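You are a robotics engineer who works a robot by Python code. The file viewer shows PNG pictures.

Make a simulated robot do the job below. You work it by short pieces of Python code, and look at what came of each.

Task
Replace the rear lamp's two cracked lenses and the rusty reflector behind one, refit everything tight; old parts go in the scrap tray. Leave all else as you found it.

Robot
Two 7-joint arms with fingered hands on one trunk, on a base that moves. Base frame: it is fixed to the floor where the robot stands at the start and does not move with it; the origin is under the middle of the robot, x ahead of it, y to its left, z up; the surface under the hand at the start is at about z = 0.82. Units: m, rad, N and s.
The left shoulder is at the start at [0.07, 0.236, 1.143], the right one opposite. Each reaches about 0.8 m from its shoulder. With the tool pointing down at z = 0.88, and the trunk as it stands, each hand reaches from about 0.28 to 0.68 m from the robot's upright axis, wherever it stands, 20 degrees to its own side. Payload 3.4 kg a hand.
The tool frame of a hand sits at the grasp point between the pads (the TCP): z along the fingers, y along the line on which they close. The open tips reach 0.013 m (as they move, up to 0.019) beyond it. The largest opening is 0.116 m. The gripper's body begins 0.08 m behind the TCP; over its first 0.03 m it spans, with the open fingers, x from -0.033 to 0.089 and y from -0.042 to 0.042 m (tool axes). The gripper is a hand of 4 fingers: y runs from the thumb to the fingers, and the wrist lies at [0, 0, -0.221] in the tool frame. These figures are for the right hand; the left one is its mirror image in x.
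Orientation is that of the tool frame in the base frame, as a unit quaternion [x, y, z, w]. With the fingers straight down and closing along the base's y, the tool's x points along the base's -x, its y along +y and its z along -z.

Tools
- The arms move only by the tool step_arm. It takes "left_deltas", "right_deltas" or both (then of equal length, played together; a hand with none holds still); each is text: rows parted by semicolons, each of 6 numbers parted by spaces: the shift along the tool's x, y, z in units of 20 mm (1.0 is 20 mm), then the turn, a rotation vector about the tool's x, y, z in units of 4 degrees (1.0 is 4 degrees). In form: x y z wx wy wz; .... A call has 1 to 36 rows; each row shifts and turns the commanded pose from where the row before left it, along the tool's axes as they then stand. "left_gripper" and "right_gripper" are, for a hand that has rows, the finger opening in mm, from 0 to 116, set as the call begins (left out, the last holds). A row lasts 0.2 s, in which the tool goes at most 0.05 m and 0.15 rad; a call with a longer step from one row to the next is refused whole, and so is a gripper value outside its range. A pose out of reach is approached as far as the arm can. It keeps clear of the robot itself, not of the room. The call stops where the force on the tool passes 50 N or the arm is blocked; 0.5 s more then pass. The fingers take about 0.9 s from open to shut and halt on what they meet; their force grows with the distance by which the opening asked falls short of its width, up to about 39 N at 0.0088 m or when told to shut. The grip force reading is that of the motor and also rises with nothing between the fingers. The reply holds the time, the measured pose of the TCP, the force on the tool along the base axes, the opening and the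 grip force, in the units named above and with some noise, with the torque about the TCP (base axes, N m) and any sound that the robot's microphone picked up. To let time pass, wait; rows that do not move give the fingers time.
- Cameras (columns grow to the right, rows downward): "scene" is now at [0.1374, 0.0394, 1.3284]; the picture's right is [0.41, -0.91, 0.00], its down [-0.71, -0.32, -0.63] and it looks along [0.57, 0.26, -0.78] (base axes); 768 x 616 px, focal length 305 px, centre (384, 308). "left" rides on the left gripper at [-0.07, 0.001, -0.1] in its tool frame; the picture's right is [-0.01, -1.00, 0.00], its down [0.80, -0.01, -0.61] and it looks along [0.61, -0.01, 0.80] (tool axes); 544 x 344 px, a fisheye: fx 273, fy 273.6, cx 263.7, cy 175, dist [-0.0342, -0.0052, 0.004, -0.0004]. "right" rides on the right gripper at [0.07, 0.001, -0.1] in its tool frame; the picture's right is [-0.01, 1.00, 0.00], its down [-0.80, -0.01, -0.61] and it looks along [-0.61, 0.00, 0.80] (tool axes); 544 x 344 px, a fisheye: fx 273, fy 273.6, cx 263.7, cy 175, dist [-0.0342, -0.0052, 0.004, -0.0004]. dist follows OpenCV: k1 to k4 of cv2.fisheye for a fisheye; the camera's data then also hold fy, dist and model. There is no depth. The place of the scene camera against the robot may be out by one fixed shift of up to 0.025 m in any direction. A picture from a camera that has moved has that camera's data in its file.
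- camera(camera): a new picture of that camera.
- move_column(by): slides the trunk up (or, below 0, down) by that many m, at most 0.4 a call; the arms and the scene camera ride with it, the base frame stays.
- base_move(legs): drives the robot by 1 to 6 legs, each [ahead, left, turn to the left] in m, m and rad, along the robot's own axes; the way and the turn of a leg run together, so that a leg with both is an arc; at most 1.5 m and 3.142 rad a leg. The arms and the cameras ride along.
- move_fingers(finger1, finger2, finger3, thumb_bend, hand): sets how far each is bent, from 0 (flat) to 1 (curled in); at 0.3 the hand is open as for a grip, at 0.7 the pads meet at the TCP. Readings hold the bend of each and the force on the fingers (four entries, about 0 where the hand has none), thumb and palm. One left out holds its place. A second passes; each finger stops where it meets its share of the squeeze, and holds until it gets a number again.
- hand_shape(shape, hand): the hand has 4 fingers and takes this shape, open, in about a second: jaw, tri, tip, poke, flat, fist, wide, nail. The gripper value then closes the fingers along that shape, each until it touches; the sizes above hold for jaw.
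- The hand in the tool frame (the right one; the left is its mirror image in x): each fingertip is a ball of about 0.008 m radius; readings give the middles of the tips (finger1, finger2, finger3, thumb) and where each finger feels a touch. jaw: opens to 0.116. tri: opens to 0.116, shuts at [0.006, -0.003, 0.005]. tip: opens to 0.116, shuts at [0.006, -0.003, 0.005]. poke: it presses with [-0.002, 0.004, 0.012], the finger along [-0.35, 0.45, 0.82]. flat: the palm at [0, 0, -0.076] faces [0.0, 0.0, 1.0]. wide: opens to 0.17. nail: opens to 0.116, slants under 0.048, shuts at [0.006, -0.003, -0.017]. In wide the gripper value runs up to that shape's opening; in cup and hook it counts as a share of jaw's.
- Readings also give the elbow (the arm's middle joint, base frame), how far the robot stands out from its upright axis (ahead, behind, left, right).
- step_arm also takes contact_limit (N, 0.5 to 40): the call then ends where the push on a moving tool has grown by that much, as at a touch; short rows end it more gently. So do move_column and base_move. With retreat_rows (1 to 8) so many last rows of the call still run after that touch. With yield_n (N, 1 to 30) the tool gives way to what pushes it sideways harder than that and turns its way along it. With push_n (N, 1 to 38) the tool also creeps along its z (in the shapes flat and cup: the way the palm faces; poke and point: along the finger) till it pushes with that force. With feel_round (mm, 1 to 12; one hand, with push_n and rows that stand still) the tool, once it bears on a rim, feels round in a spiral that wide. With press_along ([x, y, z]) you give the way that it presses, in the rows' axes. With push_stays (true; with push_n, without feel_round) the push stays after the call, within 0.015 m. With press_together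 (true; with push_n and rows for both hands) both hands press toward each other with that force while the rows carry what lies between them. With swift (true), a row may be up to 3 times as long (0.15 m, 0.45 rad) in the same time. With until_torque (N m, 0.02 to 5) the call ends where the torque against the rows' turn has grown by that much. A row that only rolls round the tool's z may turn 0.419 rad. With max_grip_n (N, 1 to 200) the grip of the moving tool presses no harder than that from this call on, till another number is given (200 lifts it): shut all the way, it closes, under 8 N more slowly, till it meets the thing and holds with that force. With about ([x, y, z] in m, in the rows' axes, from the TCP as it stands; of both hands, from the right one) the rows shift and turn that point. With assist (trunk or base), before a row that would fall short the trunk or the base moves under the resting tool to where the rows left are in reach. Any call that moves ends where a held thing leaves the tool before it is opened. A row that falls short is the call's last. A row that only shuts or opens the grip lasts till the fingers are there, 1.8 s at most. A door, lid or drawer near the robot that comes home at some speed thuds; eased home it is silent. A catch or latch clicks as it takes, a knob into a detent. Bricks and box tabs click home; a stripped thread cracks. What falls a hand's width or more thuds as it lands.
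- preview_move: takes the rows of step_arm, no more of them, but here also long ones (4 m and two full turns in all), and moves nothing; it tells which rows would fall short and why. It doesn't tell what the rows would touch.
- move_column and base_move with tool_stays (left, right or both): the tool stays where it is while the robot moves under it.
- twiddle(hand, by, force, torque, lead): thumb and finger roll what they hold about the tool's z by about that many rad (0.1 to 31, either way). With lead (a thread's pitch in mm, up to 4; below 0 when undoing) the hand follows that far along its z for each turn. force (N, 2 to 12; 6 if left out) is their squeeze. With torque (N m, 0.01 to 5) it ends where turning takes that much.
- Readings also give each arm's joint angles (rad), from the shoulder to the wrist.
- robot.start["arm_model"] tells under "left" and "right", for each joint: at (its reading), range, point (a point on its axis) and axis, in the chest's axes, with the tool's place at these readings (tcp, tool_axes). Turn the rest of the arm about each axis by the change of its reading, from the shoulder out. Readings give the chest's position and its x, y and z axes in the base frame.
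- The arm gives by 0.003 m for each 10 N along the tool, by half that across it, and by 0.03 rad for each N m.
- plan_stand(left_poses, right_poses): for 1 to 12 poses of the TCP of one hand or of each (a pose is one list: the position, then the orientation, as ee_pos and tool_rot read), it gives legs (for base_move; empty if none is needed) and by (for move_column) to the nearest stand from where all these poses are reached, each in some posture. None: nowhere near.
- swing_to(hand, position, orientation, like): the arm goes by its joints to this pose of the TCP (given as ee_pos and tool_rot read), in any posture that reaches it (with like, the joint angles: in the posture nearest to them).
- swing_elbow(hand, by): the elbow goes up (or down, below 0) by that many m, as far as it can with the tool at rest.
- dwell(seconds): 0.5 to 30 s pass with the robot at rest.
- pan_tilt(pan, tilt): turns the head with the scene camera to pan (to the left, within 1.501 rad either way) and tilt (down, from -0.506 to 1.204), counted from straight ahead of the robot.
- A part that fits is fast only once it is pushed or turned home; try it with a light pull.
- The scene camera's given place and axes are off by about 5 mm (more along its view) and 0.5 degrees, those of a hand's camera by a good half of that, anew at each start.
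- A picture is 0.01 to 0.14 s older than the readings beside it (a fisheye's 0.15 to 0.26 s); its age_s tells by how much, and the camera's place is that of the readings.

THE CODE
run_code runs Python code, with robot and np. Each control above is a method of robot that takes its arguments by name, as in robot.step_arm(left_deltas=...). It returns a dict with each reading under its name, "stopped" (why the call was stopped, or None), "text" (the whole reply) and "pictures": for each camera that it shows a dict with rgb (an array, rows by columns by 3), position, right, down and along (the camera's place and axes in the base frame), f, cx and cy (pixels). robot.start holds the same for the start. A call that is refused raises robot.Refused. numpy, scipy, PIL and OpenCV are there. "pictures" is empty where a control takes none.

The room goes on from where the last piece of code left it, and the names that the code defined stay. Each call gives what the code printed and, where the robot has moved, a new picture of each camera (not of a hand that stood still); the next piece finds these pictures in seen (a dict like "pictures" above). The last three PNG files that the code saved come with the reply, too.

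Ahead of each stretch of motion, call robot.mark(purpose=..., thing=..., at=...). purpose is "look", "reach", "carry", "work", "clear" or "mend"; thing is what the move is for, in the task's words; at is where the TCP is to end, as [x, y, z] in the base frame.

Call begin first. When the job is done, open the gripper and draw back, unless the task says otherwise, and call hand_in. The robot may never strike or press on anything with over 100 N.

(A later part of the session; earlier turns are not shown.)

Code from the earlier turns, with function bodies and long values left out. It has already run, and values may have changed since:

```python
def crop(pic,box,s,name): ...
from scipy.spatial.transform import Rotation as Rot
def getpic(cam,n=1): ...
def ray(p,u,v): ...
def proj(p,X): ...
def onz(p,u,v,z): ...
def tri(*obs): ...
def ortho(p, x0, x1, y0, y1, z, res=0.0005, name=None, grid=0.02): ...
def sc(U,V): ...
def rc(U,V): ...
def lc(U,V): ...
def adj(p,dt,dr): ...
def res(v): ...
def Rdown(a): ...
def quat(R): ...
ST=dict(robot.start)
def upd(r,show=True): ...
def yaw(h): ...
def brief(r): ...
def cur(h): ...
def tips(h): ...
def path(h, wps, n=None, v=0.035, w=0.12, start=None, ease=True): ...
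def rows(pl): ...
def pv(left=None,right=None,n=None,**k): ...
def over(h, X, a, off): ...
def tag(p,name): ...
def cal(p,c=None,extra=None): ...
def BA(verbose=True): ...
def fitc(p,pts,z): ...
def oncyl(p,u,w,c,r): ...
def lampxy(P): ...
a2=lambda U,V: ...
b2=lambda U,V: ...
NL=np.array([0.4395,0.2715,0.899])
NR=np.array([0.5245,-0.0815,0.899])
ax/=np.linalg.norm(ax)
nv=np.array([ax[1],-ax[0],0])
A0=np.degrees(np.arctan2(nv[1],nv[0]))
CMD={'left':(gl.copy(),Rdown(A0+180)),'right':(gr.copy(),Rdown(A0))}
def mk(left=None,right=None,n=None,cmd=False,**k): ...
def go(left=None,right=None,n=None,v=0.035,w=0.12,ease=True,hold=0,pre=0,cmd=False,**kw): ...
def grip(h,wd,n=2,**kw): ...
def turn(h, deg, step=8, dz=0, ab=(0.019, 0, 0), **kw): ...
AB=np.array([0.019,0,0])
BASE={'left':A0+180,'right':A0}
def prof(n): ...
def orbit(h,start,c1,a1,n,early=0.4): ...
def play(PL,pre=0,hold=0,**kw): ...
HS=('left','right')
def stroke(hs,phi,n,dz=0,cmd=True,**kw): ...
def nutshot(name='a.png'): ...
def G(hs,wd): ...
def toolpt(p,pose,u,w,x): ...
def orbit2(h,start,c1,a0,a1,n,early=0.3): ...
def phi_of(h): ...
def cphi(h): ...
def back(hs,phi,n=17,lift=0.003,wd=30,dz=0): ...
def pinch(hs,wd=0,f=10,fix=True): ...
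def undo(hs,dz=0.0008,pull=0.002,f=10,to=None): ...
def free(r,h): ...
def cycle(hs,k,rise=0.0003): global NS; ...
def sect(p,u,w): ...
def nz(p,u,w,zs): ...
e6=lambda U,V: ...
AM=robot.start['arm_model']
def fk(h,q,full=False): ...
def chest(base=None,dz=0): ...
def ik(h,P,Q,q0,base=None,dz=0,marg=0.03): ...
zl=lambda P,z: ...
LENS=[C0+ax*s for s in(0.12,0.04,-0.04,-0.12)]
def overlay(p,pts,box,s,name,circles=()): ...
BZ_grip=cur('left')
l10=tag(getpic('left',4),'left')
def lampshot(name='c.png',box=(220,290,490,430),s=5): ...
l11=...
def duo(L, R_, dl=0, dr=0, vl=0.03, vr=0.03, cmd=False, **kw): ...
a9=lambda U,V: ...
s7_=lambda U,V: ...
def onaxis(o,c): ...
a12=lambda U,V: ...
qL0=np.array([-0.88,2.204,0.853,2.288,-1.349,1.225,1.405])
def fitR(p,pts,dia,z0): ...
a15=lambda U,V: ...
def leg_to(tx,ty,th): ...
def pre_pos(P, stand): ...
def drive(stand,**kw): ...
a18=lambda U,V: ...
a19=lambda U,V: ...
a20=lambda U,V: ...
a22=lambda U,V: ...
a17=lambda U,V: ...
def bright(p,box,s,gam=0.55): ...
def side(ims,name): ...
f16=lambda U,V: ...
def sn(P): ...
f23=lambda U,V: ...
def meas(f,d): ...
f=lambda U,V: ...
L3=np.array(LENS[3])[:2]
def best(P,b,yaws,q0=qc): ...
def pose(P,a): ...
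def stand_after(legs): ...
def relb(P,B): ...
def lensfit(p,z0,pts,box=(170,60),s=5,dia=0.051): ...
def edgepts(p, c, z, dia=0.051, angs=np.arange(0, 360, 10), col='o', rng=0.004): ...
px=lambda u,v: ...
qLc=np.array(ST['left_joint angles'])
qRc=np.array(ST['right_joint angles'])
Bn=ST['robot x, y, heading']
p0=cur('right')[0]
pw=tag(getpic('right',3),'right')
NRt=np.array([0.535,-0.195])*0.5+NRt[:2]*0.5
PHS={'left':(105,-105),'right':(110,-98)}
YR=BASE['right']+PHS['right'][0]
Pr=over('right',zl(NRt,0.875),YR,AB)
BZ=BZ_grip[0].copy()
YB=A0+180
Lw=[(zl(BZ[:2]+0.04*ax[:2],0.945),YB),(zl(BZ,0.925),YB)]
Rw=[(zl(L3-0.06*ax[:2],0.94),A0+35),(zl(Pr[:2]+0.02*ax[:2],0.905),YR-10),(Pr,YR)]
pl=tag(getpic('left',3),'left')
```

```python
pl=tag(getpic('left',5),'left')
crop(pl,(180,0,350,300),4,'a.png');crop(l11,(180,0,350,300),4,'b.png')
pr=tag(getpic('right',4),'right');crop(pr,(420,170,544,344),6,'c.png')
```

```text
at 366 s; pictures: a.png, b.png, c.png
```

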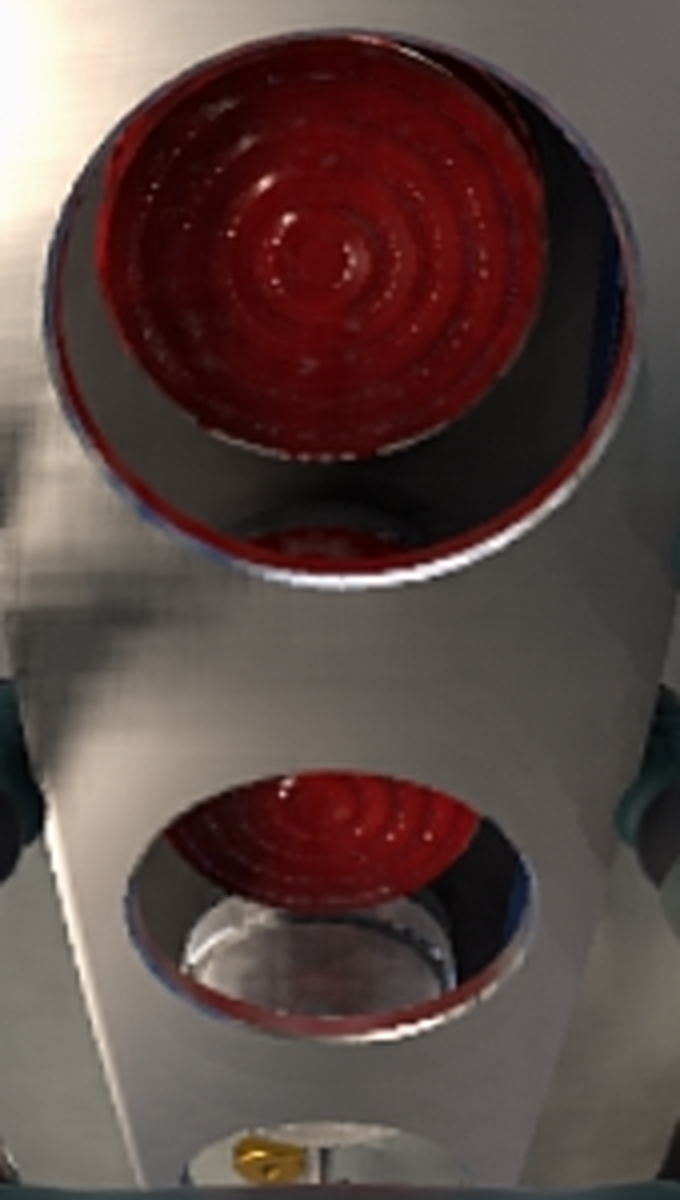

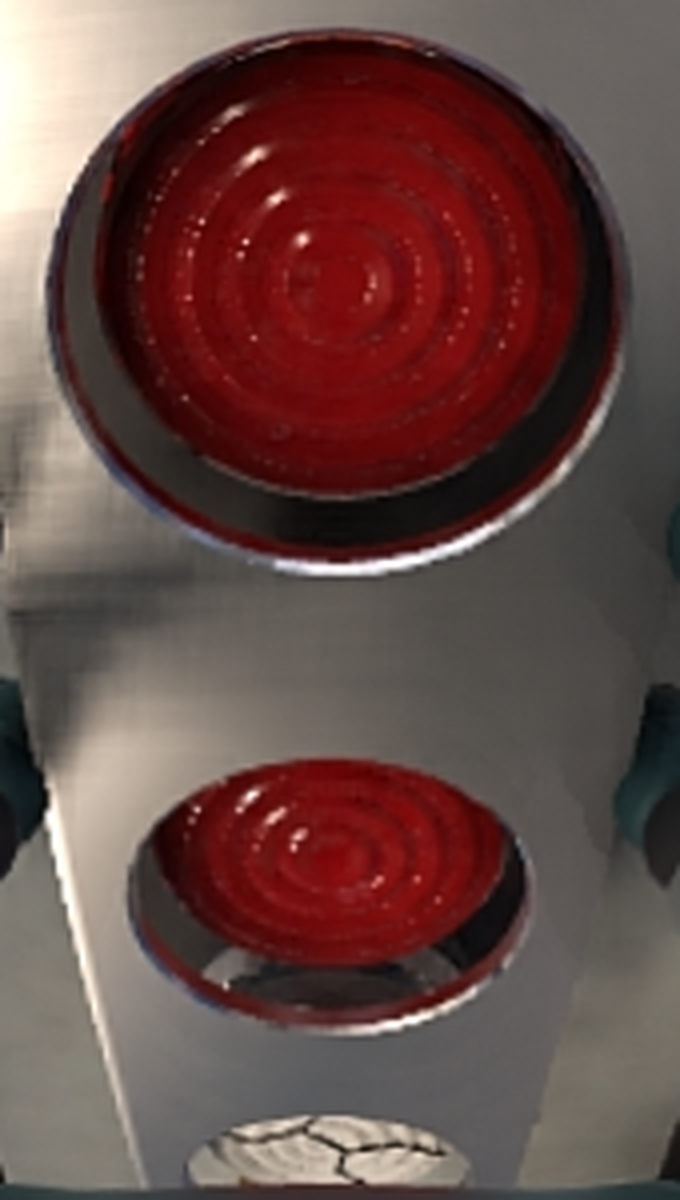

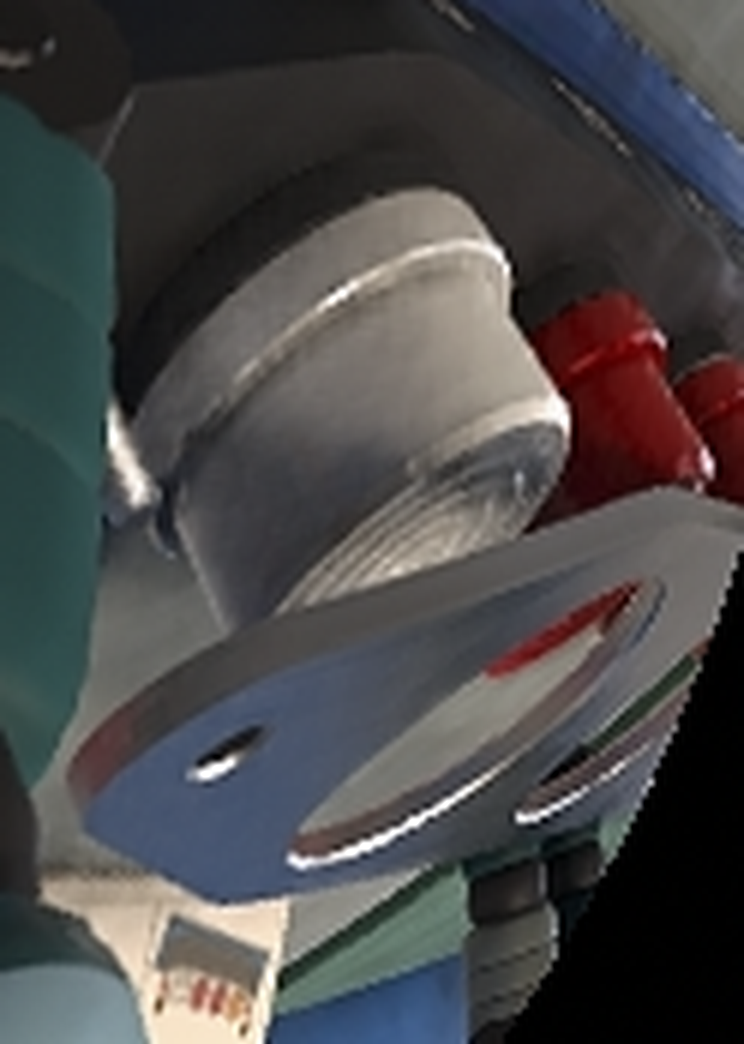

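```python
P4=lambda L:[(0,180+u/4,v/4) for u,v in L]
H2n=P4([(43,305),(70,195),(150,95),(335,28),(520,80),(610,185),(641,305),(600,460),(480,555),(345,589),(200,558),(85,455)])
H3n=P4([(124,900),(160,830),(240,785),(330,770),(420,782),(500,822),(539,895),(510,975),(430,1026),(335,1041),(240,1028),(155,975)])
H2o=P4([(47,300),(73,195),(152,95),(335,28),(515,80),(603,185),(633,300),(595,448),(475,545),(343,577),(200,545),(88,445)])
H3o=P4([(127,890),(160,820),(240,773),(330,758),(420,770),(498,812),(535,885),(508,968),(430,1018),(335,1034),(240,1020),(157,967)])
L2n=P4([(97,245),(130,360),(220,440),(325,461),(430,437),(515,360),(548,245)]);L3n=P4([(165,835),(240,897),(325,912),(410,893),(478,825)])
L2o=P4([(94,270),(125,385),(215,468),(340,497),(460,468),(550,385),(585,270)]);L3o=P4([(152,850),(230,942),(330,965),(430,942),(506,850)])
res={}
for nm,pp,H2,H3,La,Lb,z0 in (('old',l11,H2o,H3o,L2o,L3o,0.918),('new',pl,H2n,H3n,L2n,L3n,0.929)):
    a=fitR(pp,H2,0.055,z0);b=fitR(pp,H3,0.055,z0);c=fitc(pp,La,0.9045);d=fitc(pp,Lb,0.9045)
    print(nm,'H2',a,sn(a),'H3',b,sn(b),'\n   L2',c,sn(c[0]),'L3',d,sn(d[0]))
    for z in (z0,): print('   at z',z,[(sn(fitc(pp,H,z)[0]),fitc(pp,H,z)[1:]) for H in (H2,H3)])
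    print('   rings',sn(onz(cal(pp),*(P4([(335,283),(320,255)])[nm=='new'][1:]),0.9052)),sn(onz(cal(pp),*(P4([(333,857),(325,810)])[nm=='new'][1:]),0.9052)))
print(sn(onz(cal(l10),266,92,0.9052)),sn(onz(cal(l10),263.5,256,0.9052)))
# scene: stud holes
ps=tag(getpic('scene',6),'scene');crop(ps,(225,295,305,365),12,'a.png');crop(ps,(395,320,485,395),12,'b.png')
```

```text
old H2 [0.4737 0.1339 0.9208] [0.0398 0.001 ] H3 [0.4919 0.0569 0.921 ] [-0.0394  0.0007] 
   L2 (array([0.4736, 0.1337]), np.float64(0.0526), np.float64(0.0001)) [0.0396 0.0009] L3 (array([0.4925, 0.0524]), np.float64(0.0524), np.float64(9e-05)) [-0.0439  0.0003]
   at z 0.918 [(array([0.0389, 0.0011]), (np.float64(0.0566), np.float64(0.00018))), (array([-0.0427,  0.0007]), (np.float64(0.0567), np.float64(0.00014)))]
   rings [0.0393 0.0005] [-0.0441  0.0008]
new H2 [0.4739 0.134  0.9323] [0.0399 0.0013] H3 [0.4921 0.0565 0.9318] [-0.0398  0.0008] 
   L2 (array([0.472, 0.133]), np.float64(0.0516), np.float64(8e-05)) [ 0.0393 -0.0009] L3 (array([0.4908, 0.0532]), np.float64(0.0508), np.float64(5e-05)) [-0.0426 -0.0013]
   at z 0.929 [(array([0.0388, 0.0013]), (np.float64(0.057), np.float64(0.0002))), (array([-0.043 ,  0.0008]), (np.float64(0.0566), np.float64(0.00016)))]
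   rings [ 0.0401 -0.0011] [-0.0437 -0.0003]
[ 0.0405 -0.0003] [-0.0426 -0.0004]
at 366 s; pictures: a.png, b.png
```

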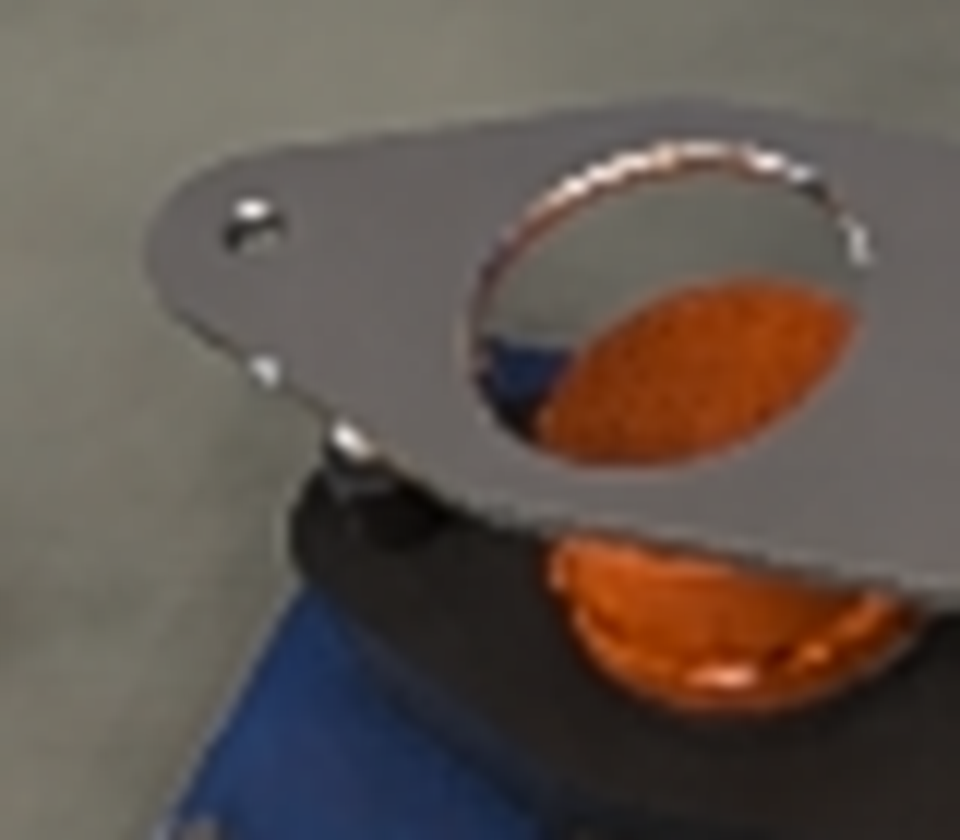

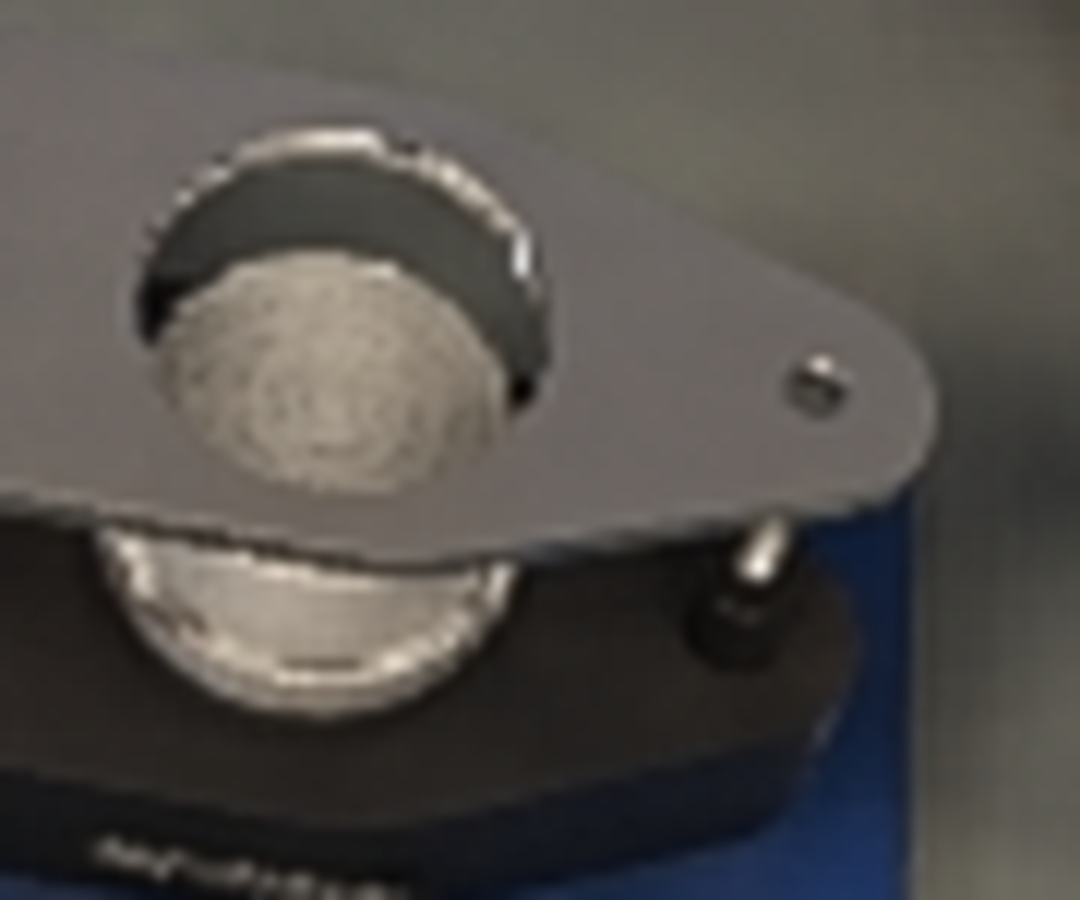

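```python
hl=onz(cal(ps),225+255/12,295+228/12,0.9297);hr=onz(cal(ps),395+818/12,320+388/12,0.9297)
print(sn(hl),sn(hr),'stud feet',sn(onz(cal(ps),225+362/12,295+458/12,0.8845)),sn(onz(cal(ps),395+750/12,320+580/12,0.8845)))
p0=cur('left')[0];TB=p0[:2]-0.002*nv[:2]+0.0004*ax[:2]
r=go(left=[(zl(TB,0.914),YB),(zl(TB,0.9055),YB)],n=6,contact_limit=3)
pl=tag(getpic('left',4),'left');crop(pl,(180,0,350,300),4,'a.png')
ps=lampshot('b.png')
pr=tag(getpic('right',4),'right');crop(pr,(420,170,544,344),6,'c.png')
```

```text
[0.1845 0.0047] [-0.1823 -0.0002] stud feet [ 0.1803 -0.0035] [-0.1819 -0.0041]
t 367.8 stopped: None
  > left joints allow a turn about the tool's z of: [4.363, -1.745]
  > stops so far: 1, the hardest at 71 N
  left [0.4792 0.0951 0.9064] yaw -166.6 z [-0.007  0.001 -1.   ] F [-0.9, -0.1, -2.1] M [-0.01, 0.02, 0.01] w 0.0612 g 9.3 ff [7.6, 7.5, 7.9, 0.0, 7.1, 0.0]
  right [ 0.5488 -0.1842  0.8743] yaw 123.4 z [ 0.  0. -1.] F [0.1, -0.2, -0.4] M [-0.01, -0.02, 0.01] w 0.0411 g 0.1 ff [0.1, 0.0, 0.1, 0.1, 0.0, 0.0]
at 368 s; pictures: scene, left, a.png, b.png, c.png
```

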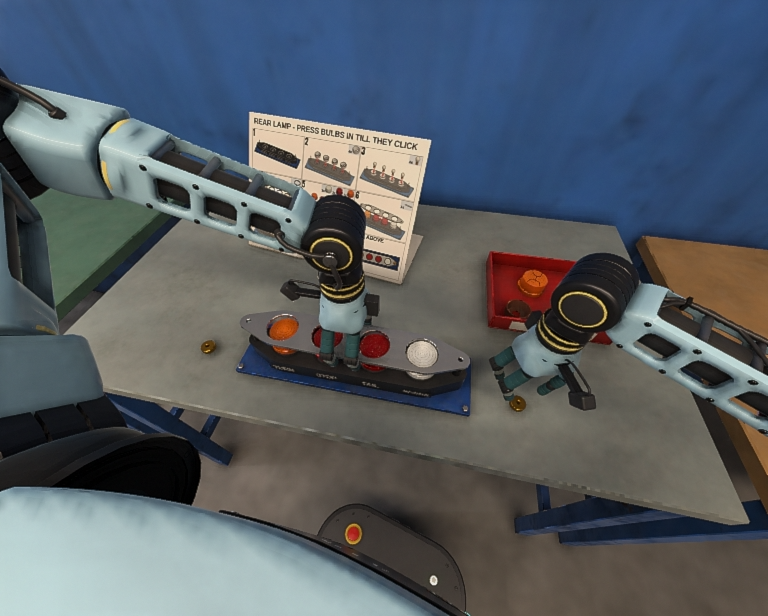

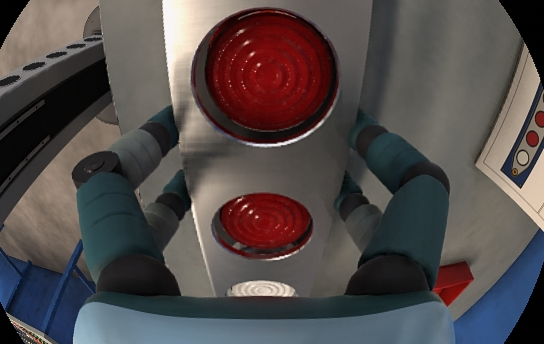

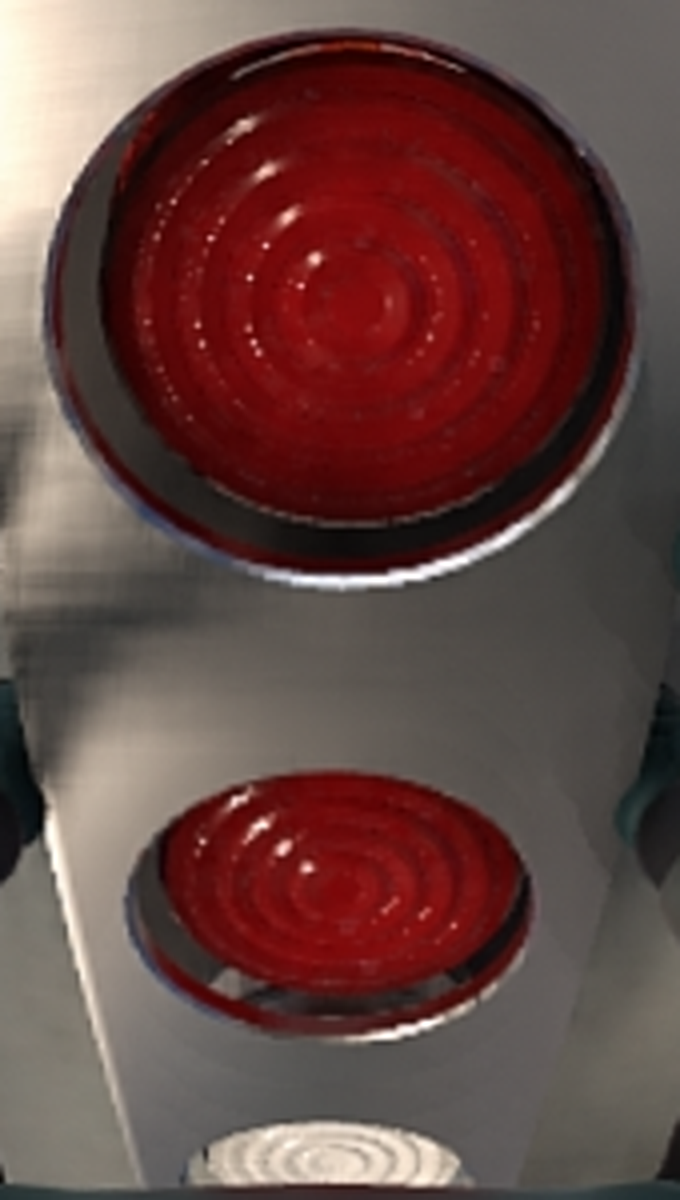

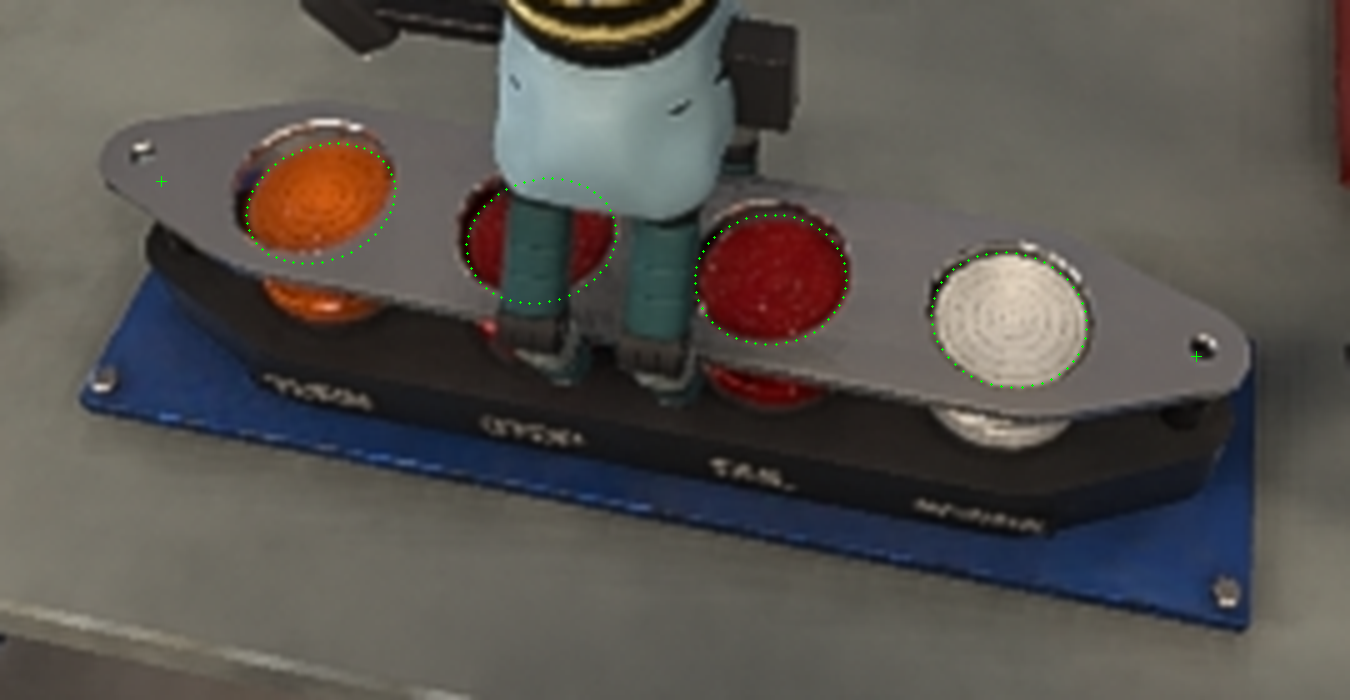

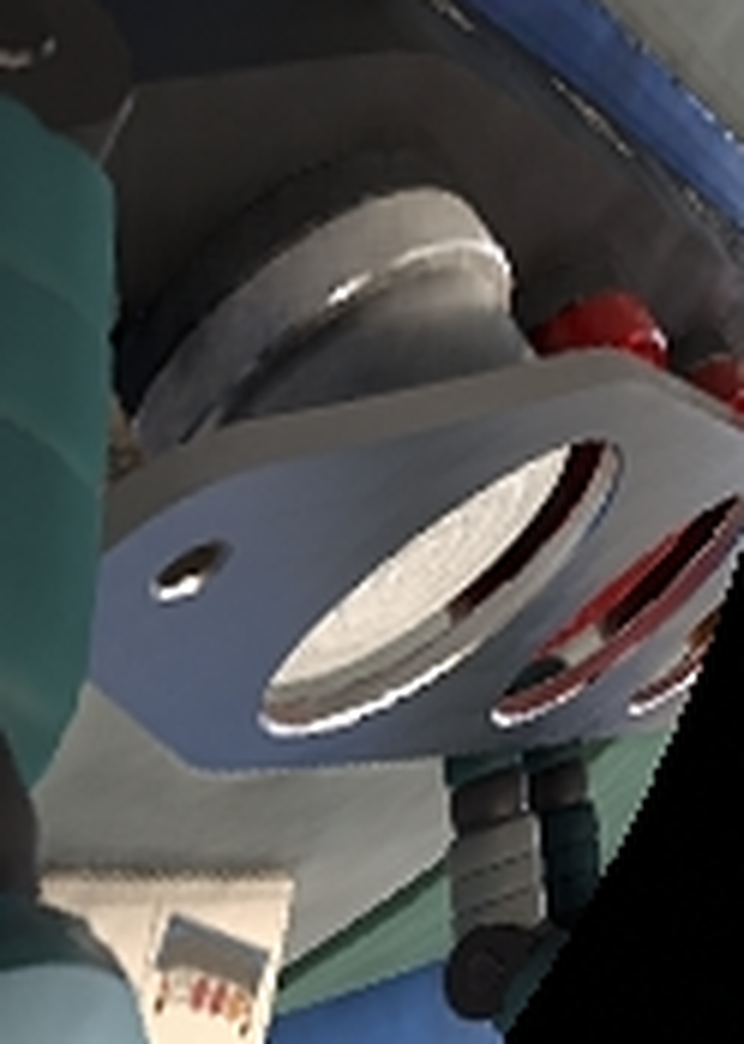

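```python
p0,R0=cur('left')
Rn=Rot.from_rotvec(np.radians(-0.4)*nv+np.radians(0.2)*np.array([0,0,1])).as_matrix()@R0
TB=p0[:2]+0.0010*nv[:2]
zs=np.linspace(p0[2],0.8795,12)
PL=[(p0,R0)]+[(zl(TB,z),Rn) for z in zs[1:]]
r=upd(robot.step_arm(left_deltas=rows(PL),contact_limit=5));CMD['left']=cur('left')
pl=tag(getpic('left',4),'left');crop(pl,(180,0,350,300),4,'a.png')
ps=lampshot('b.png')
pr=tag(getpic('right',4),'right');crop(pr,(420,170,544,344),6,'c.png')
```

```text
t 370.4 stopped: None
  > left joints allow a turn about the tool's z of: [4.363, -1.571]
  > stops so far: 1, the hardest at 71 N
  left [0.4803 0.0959 0.8809] yaw -166.0 z [-0.009 -0.005 -1.   ] F [2.0, -2.2, 0.2] M [0.0, 0.03, -0.05] w 0.0613 g 9.2 ff [7.3, 7.1, 7.9, 0.0, 7.9, 0.1]
  right [ 0.5499 -0.1856  0.874 ] yaw 123.4 z [-0.001  0.002 -1.   ] F [0.1, 1.0, 0.0] M [-0.02, 0.01, -0.02] w 0.0411 g 0.2 ff [0.0, 0.0, 0.1, 0.0, 0.0, 0.0]
at 370 s; pictures: scene, left, a.png, b.png, c.png
```

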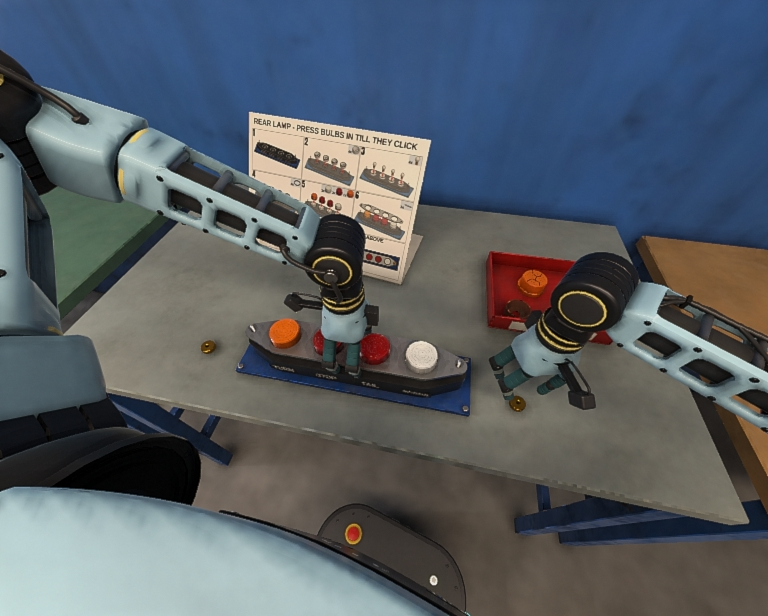

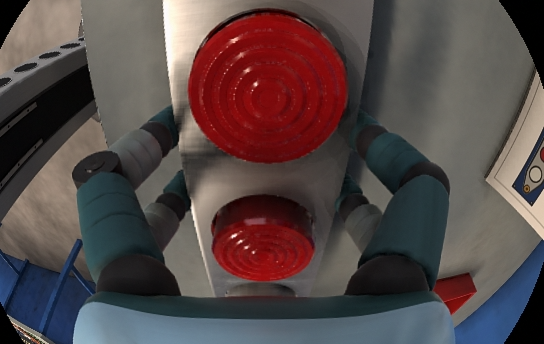

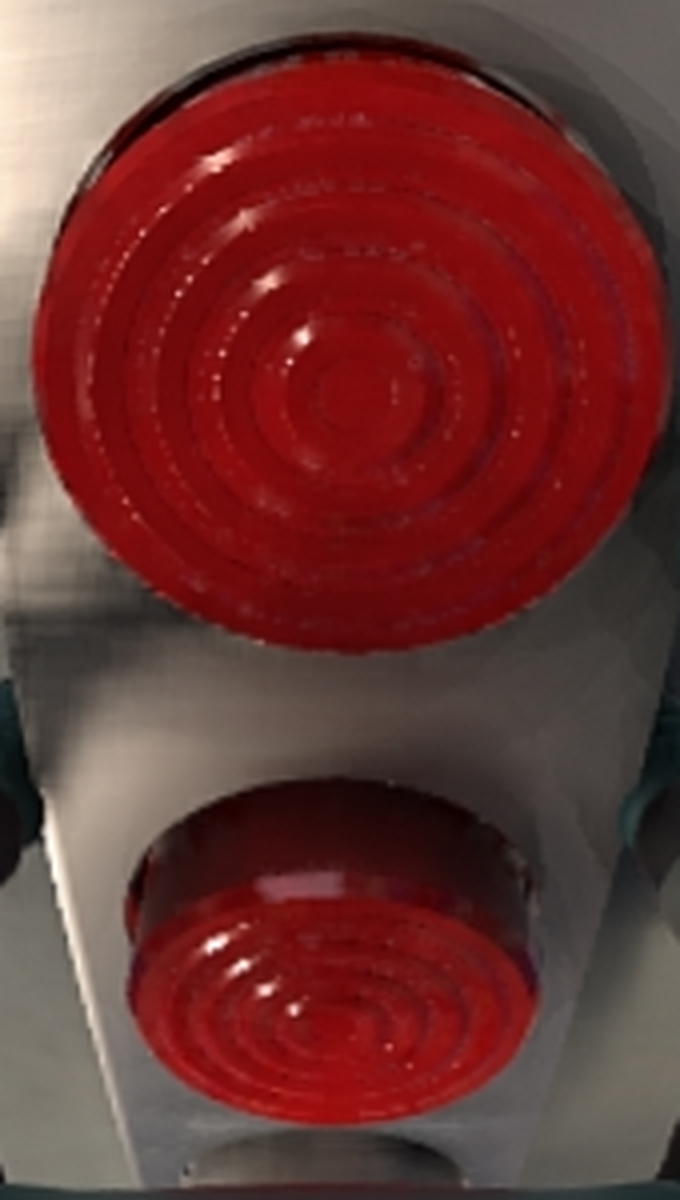

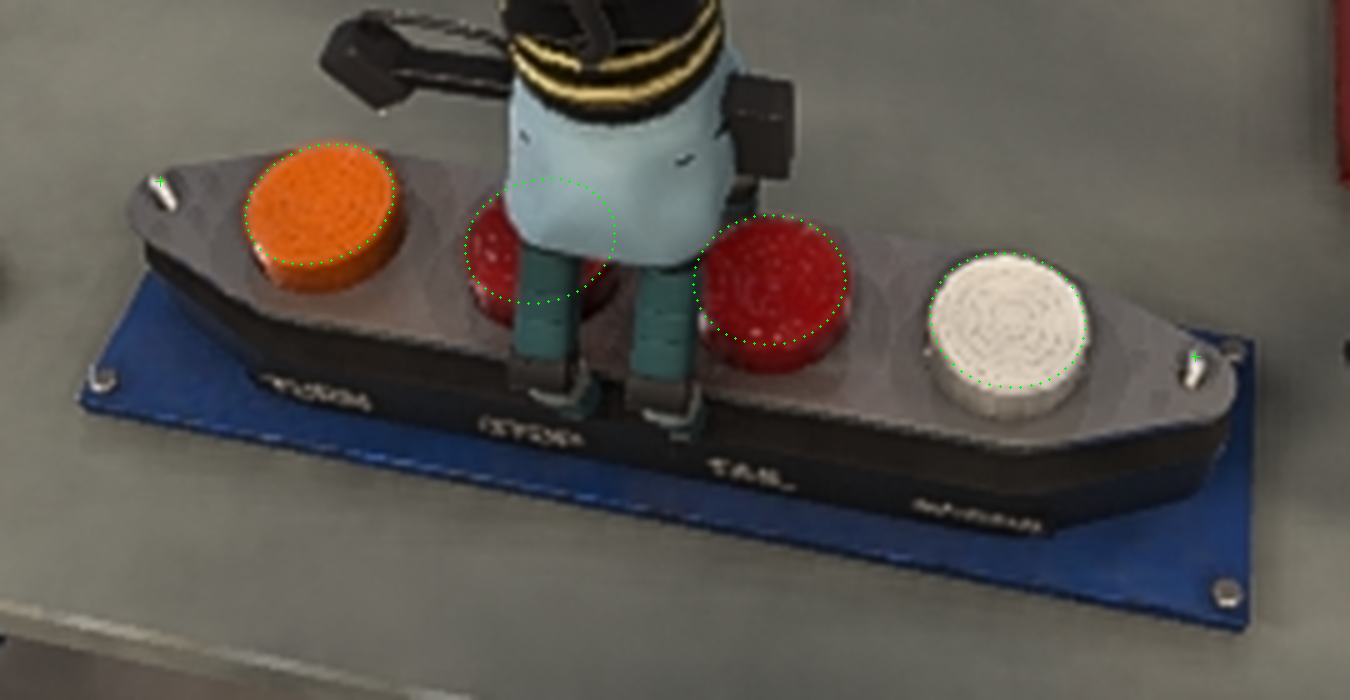

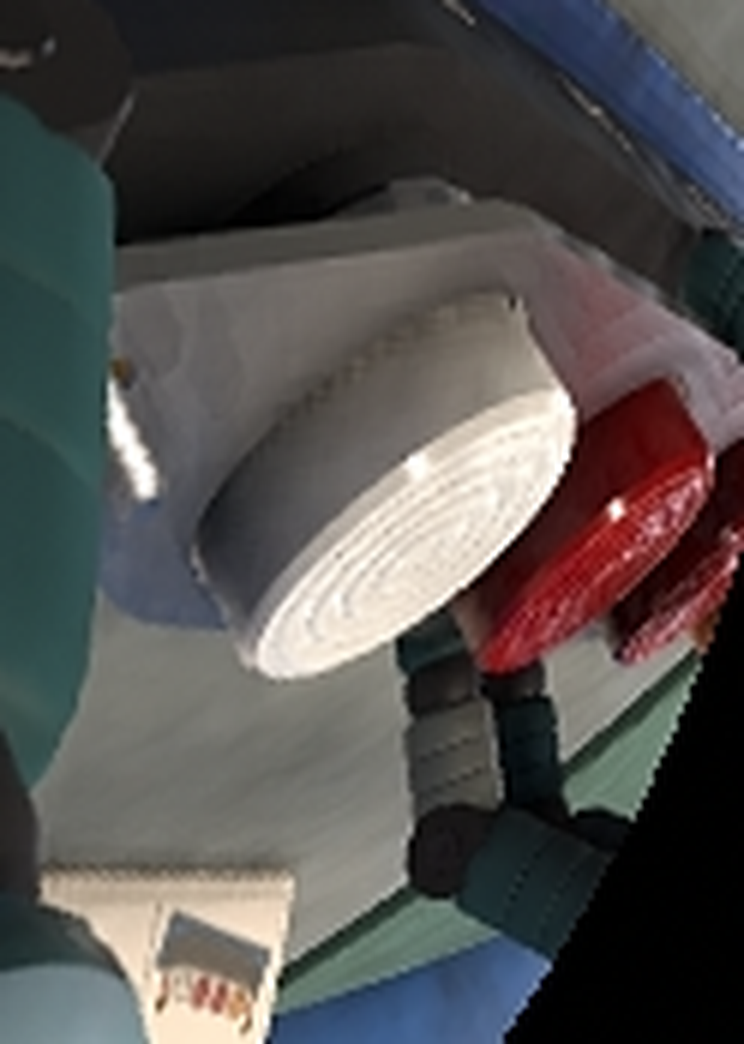

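```python
p0=cur('left')[0]
robot.mark(purpose='clear',thing='bezel',at=zl(p0,0.925).tolist())
r=go(left=[(zl(p0,0.925),YB)],n=5,pre=3,left_gripper=92)
NLt=np.array([0.396,0.376]);print(onz(cal(ps),208,346,0.8305))
YL=BASE['left']+PHS['left'][0]
Pl=over('left',zl(NLt,0.875),YL,AB)
Lw=[(zl(p0[:2]+0.03*ax[:2],0.938),YB+5),(zl(NL[:2]+0.02*ax[:2],0.935),YB+70),(zl(Pl[:2]-0.01*ax[:2],0.90),YL),(Pl,YL)]
pv(left=Lw)
pl=tag(getpic('left',3),'left');crop(pl,(0,0,544,344),2,'a.png')
```

```text
t 373.4 stopped: None
  > left joints allow a turn about the tool's z of: [4.363, -1.745]
  > stops so far: 1, the hardest at 71 N
  left [0.4819 0.0969 0.9241] yaw -166.6 z [ 0.008  0.001 -1.   ] F [-0.1, 1.3, 0.0] M [0.02, -0.02, -0.02] w 0.0924 g 0.1 ff [0.1, 0.1, 0.0, 0.0, 0.0, 0.1]
  right [ 0.5498 -0.1854  0.8741] yaw 123.4 z [ 0.  0. -1.] F [-0.9, 0.6, 0.2] M [0.04, 0.03, 0.01] w 0.0411 g 0.1 ff [0.1, 0.0, 0.0, 0.0, 0.1, 0.1]
[0.3955 0.3743 0.8305]
every row is in reach
left fingertips at the last pose, as now bent (base frame): [[0.387, 0.31, 0.871], [0.42, 0.328, 0.87], [0.369, 0.423, 0.87], [0.336, 0.406, 0.87]]
at 373 s; pictures: scene, left, a.png
```

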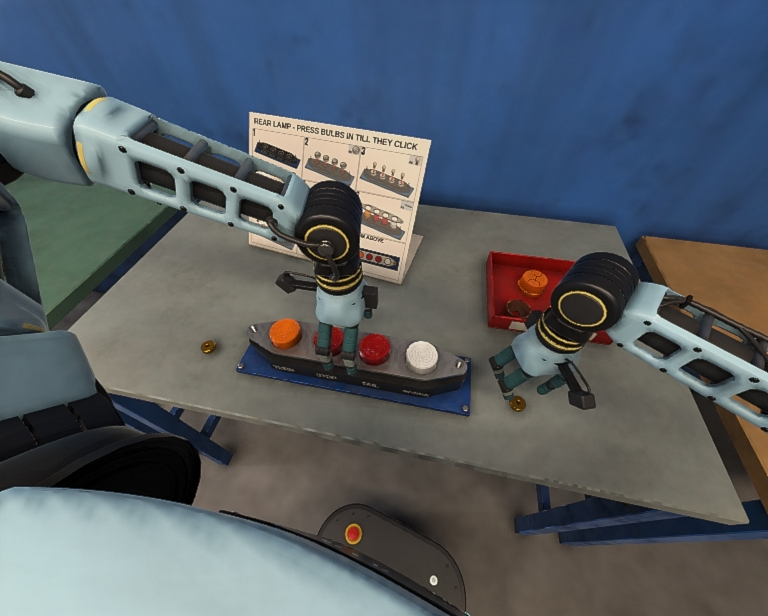

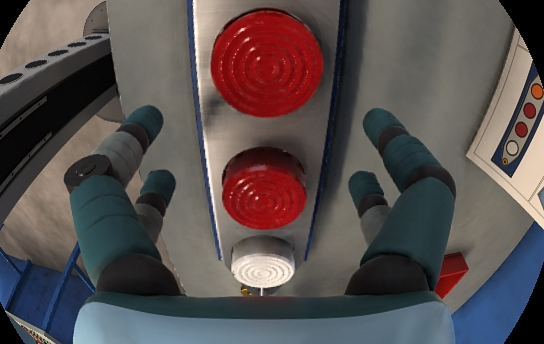

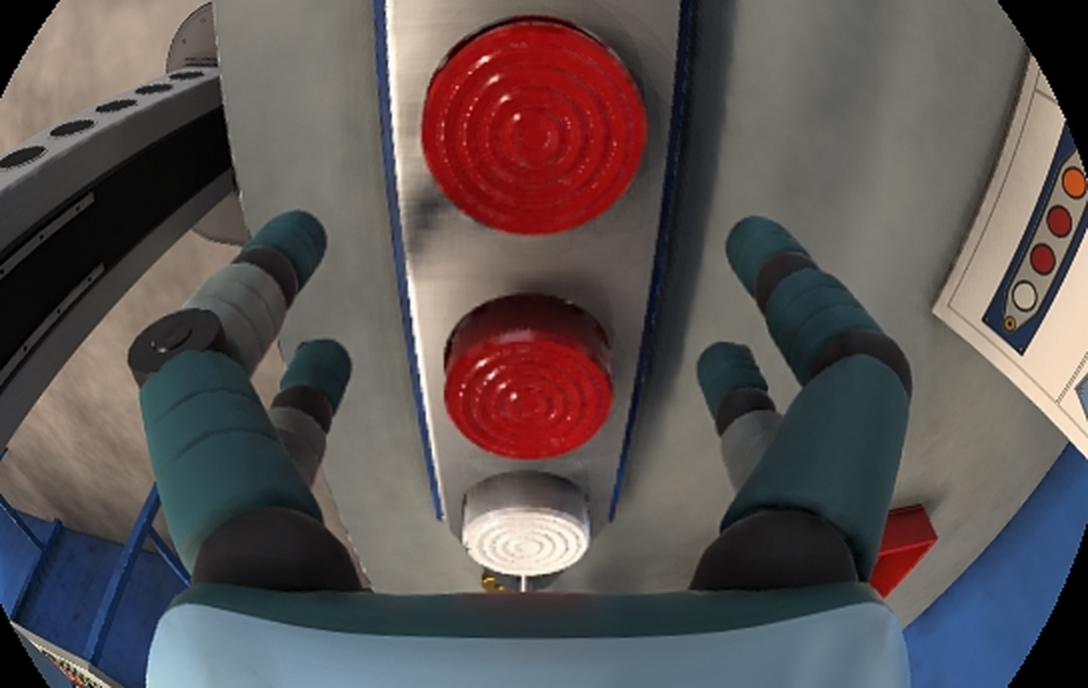

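```python
robot.mark(purpose='reach',thing='thumb nuts',at=zl(Pl,0.835).tolist())
r=go(left=Lw,v=0.035,left_gripper=42)
pl=tag(getpic('left',4),'left');pr=tag(getpic('right',4),'right')
overlay(pl,[],(215,110,315,200),8,'a.png',[(zl(NLt,0.8305),0.013)])
overlay(pr,[],(210,50,310,140),8,'b.png',[(zl(NRt,0.8305),0.013)])
ps=lampshot('c.png')
```

```text
t 377.9 stopped: None
  > left joints allow a turn about the tool's z of: [5.236, -0.873]
  > stops so far: 1, the hardest at 71 N
  left [0.3776 0.3675 0.8763] yaw -61.4 z [-0.007 -0.004 -1.   ] F [0.3, 1.0, -0.5] M [0.01, 0.01, 0.02] w 0.0412 g 0.0 ff [0.1, 0.0, 0.1, 0.1, 0.1, 0.0]
  right [ 0.549  -0.1849  0.8747] yaw 123.4 z [ 0.  0. -1.] F [0.4, 0.7, -0.3] M [0.01, 0.01, -0.01] w 0.0411 g 0.1 ff [0.0, 0.0, 0.1, 0.0, 0.0, 0.0]
at 378 s; pictures: scene, left, a.png, b.png, c.png
```

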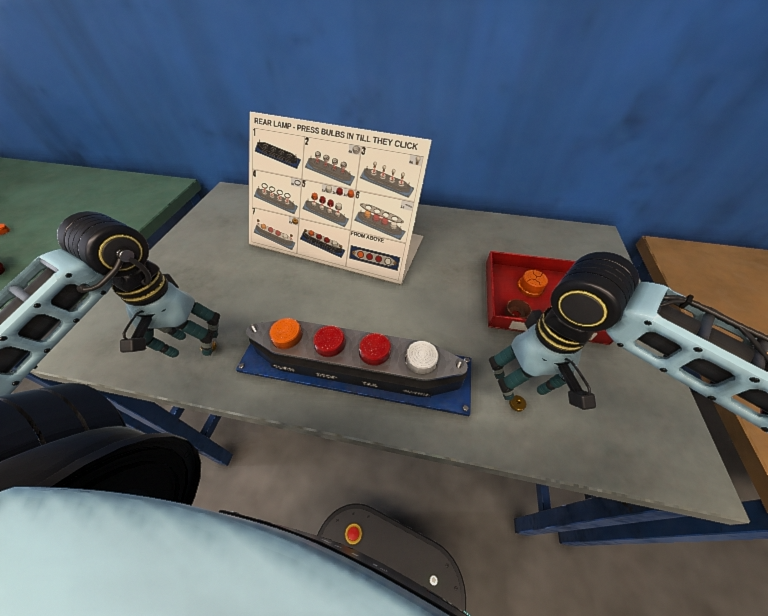

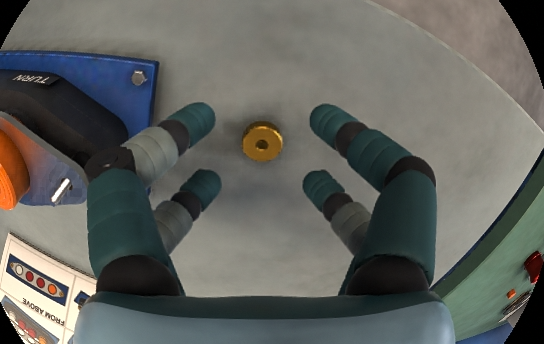

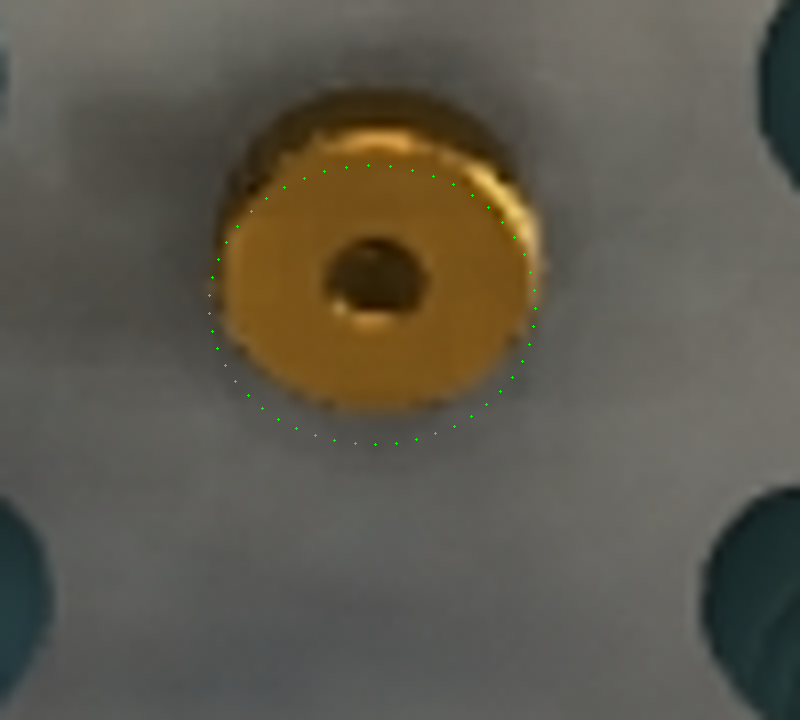

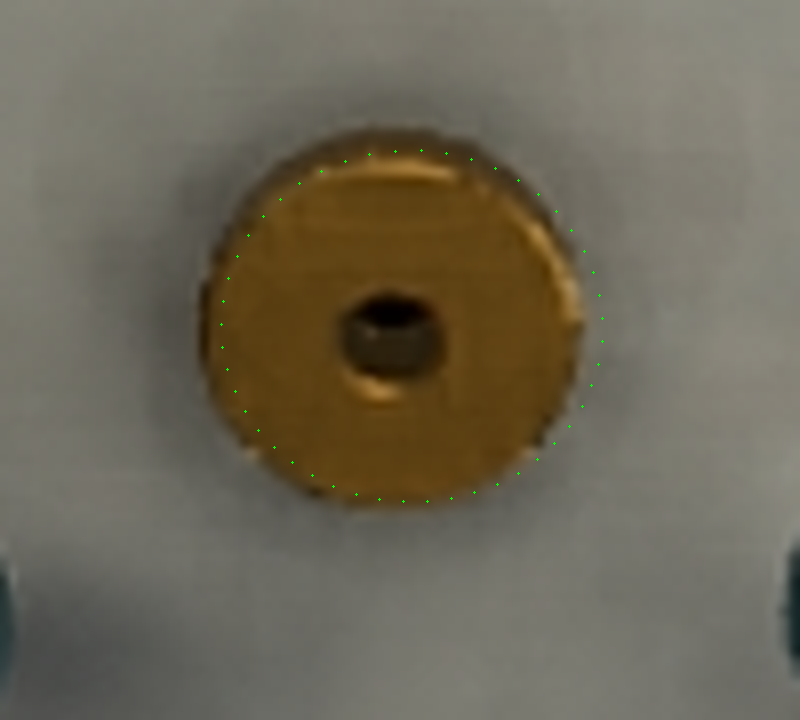

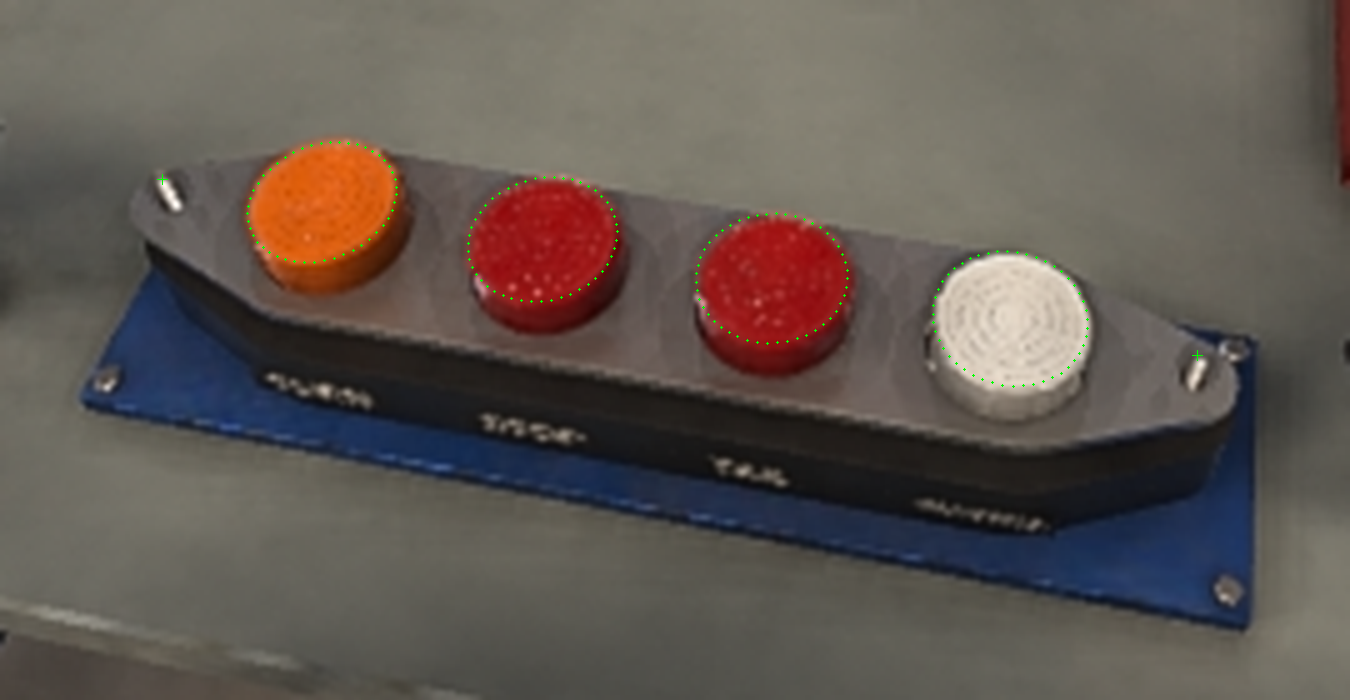

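```python
cl=onz(cal(pl),262,145.4,0.8305);cr=onz(cal(pr),259,93.1,0.8305);print(cl,cr)
NT={'left':cl[:2],'right':cr[:2]};YN={'left':YL,'right':YR}
W={h:[(over(h,zl(NT[h],0.855),YN[h],AB),YN[h]),(over(h,zl(NT[h],0.8352),YN[h],AB),YN[h])] for h in HS}
r=go(left=W['left'],right=W['right'],n=8,contact_limit=4)
def axis(h):p,R=cur(h);return p+R@AB
print({h:axis(h) for h in HS})
pl=tag(getpic('left',4),'left');pr=tag(getpic('right',4),'right')
overlay(pl,[zl(axis('left'),0.8305)],(195,130,335,230),7,'a.png',[(zl(axis('left'),0.8305),0.013)])
overlay(pr,[zl(axis('right'),0.8305)],(190,70,330,170),7,'b.png',[(zl(axis('right'),0.8305),0.013)])
```

```text
[0.3936 0.375  0.8305] [ 0.5349 -0.1951  0.8305]
t 380.3 stopped: None
  > left joints allow a turn about the tool's z of: [5.236, -1.047]
  > right joints allow a turn about the tool's z of: [4.189, -2.094]
  > stops so far: 1, the hardest at 71 N
  left [0.3782 0.3648 0.835 ] yaw -61.6 z [ 0.  0. -1.] F [0.0, -0.2, -0.1] M [0.0, 0.01, -0.01] w 0.0412 g 0.2 ff [0.0, 0.1, 0.1, 0.1, 0.0, 0.0]
  right [ 0.5502 -0.1833  0.8354] yaw 123.8 z [-0.001 -0.002 -1.   ] F [1.0, -0.4, -0.7] M [0.02, -0.03, 0.0] w 0.0411 g 0.0 ff [0.0, 0.0, 0.1, 0.0, 0.0, 0.0]
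{'left': array([0.3949, 0.3738, 0.835 ]), 'right': array([ 0.5344, -0.1939,  0.8354])}
at 380 s; pictures: scene, right, left, a.png, b.png
```

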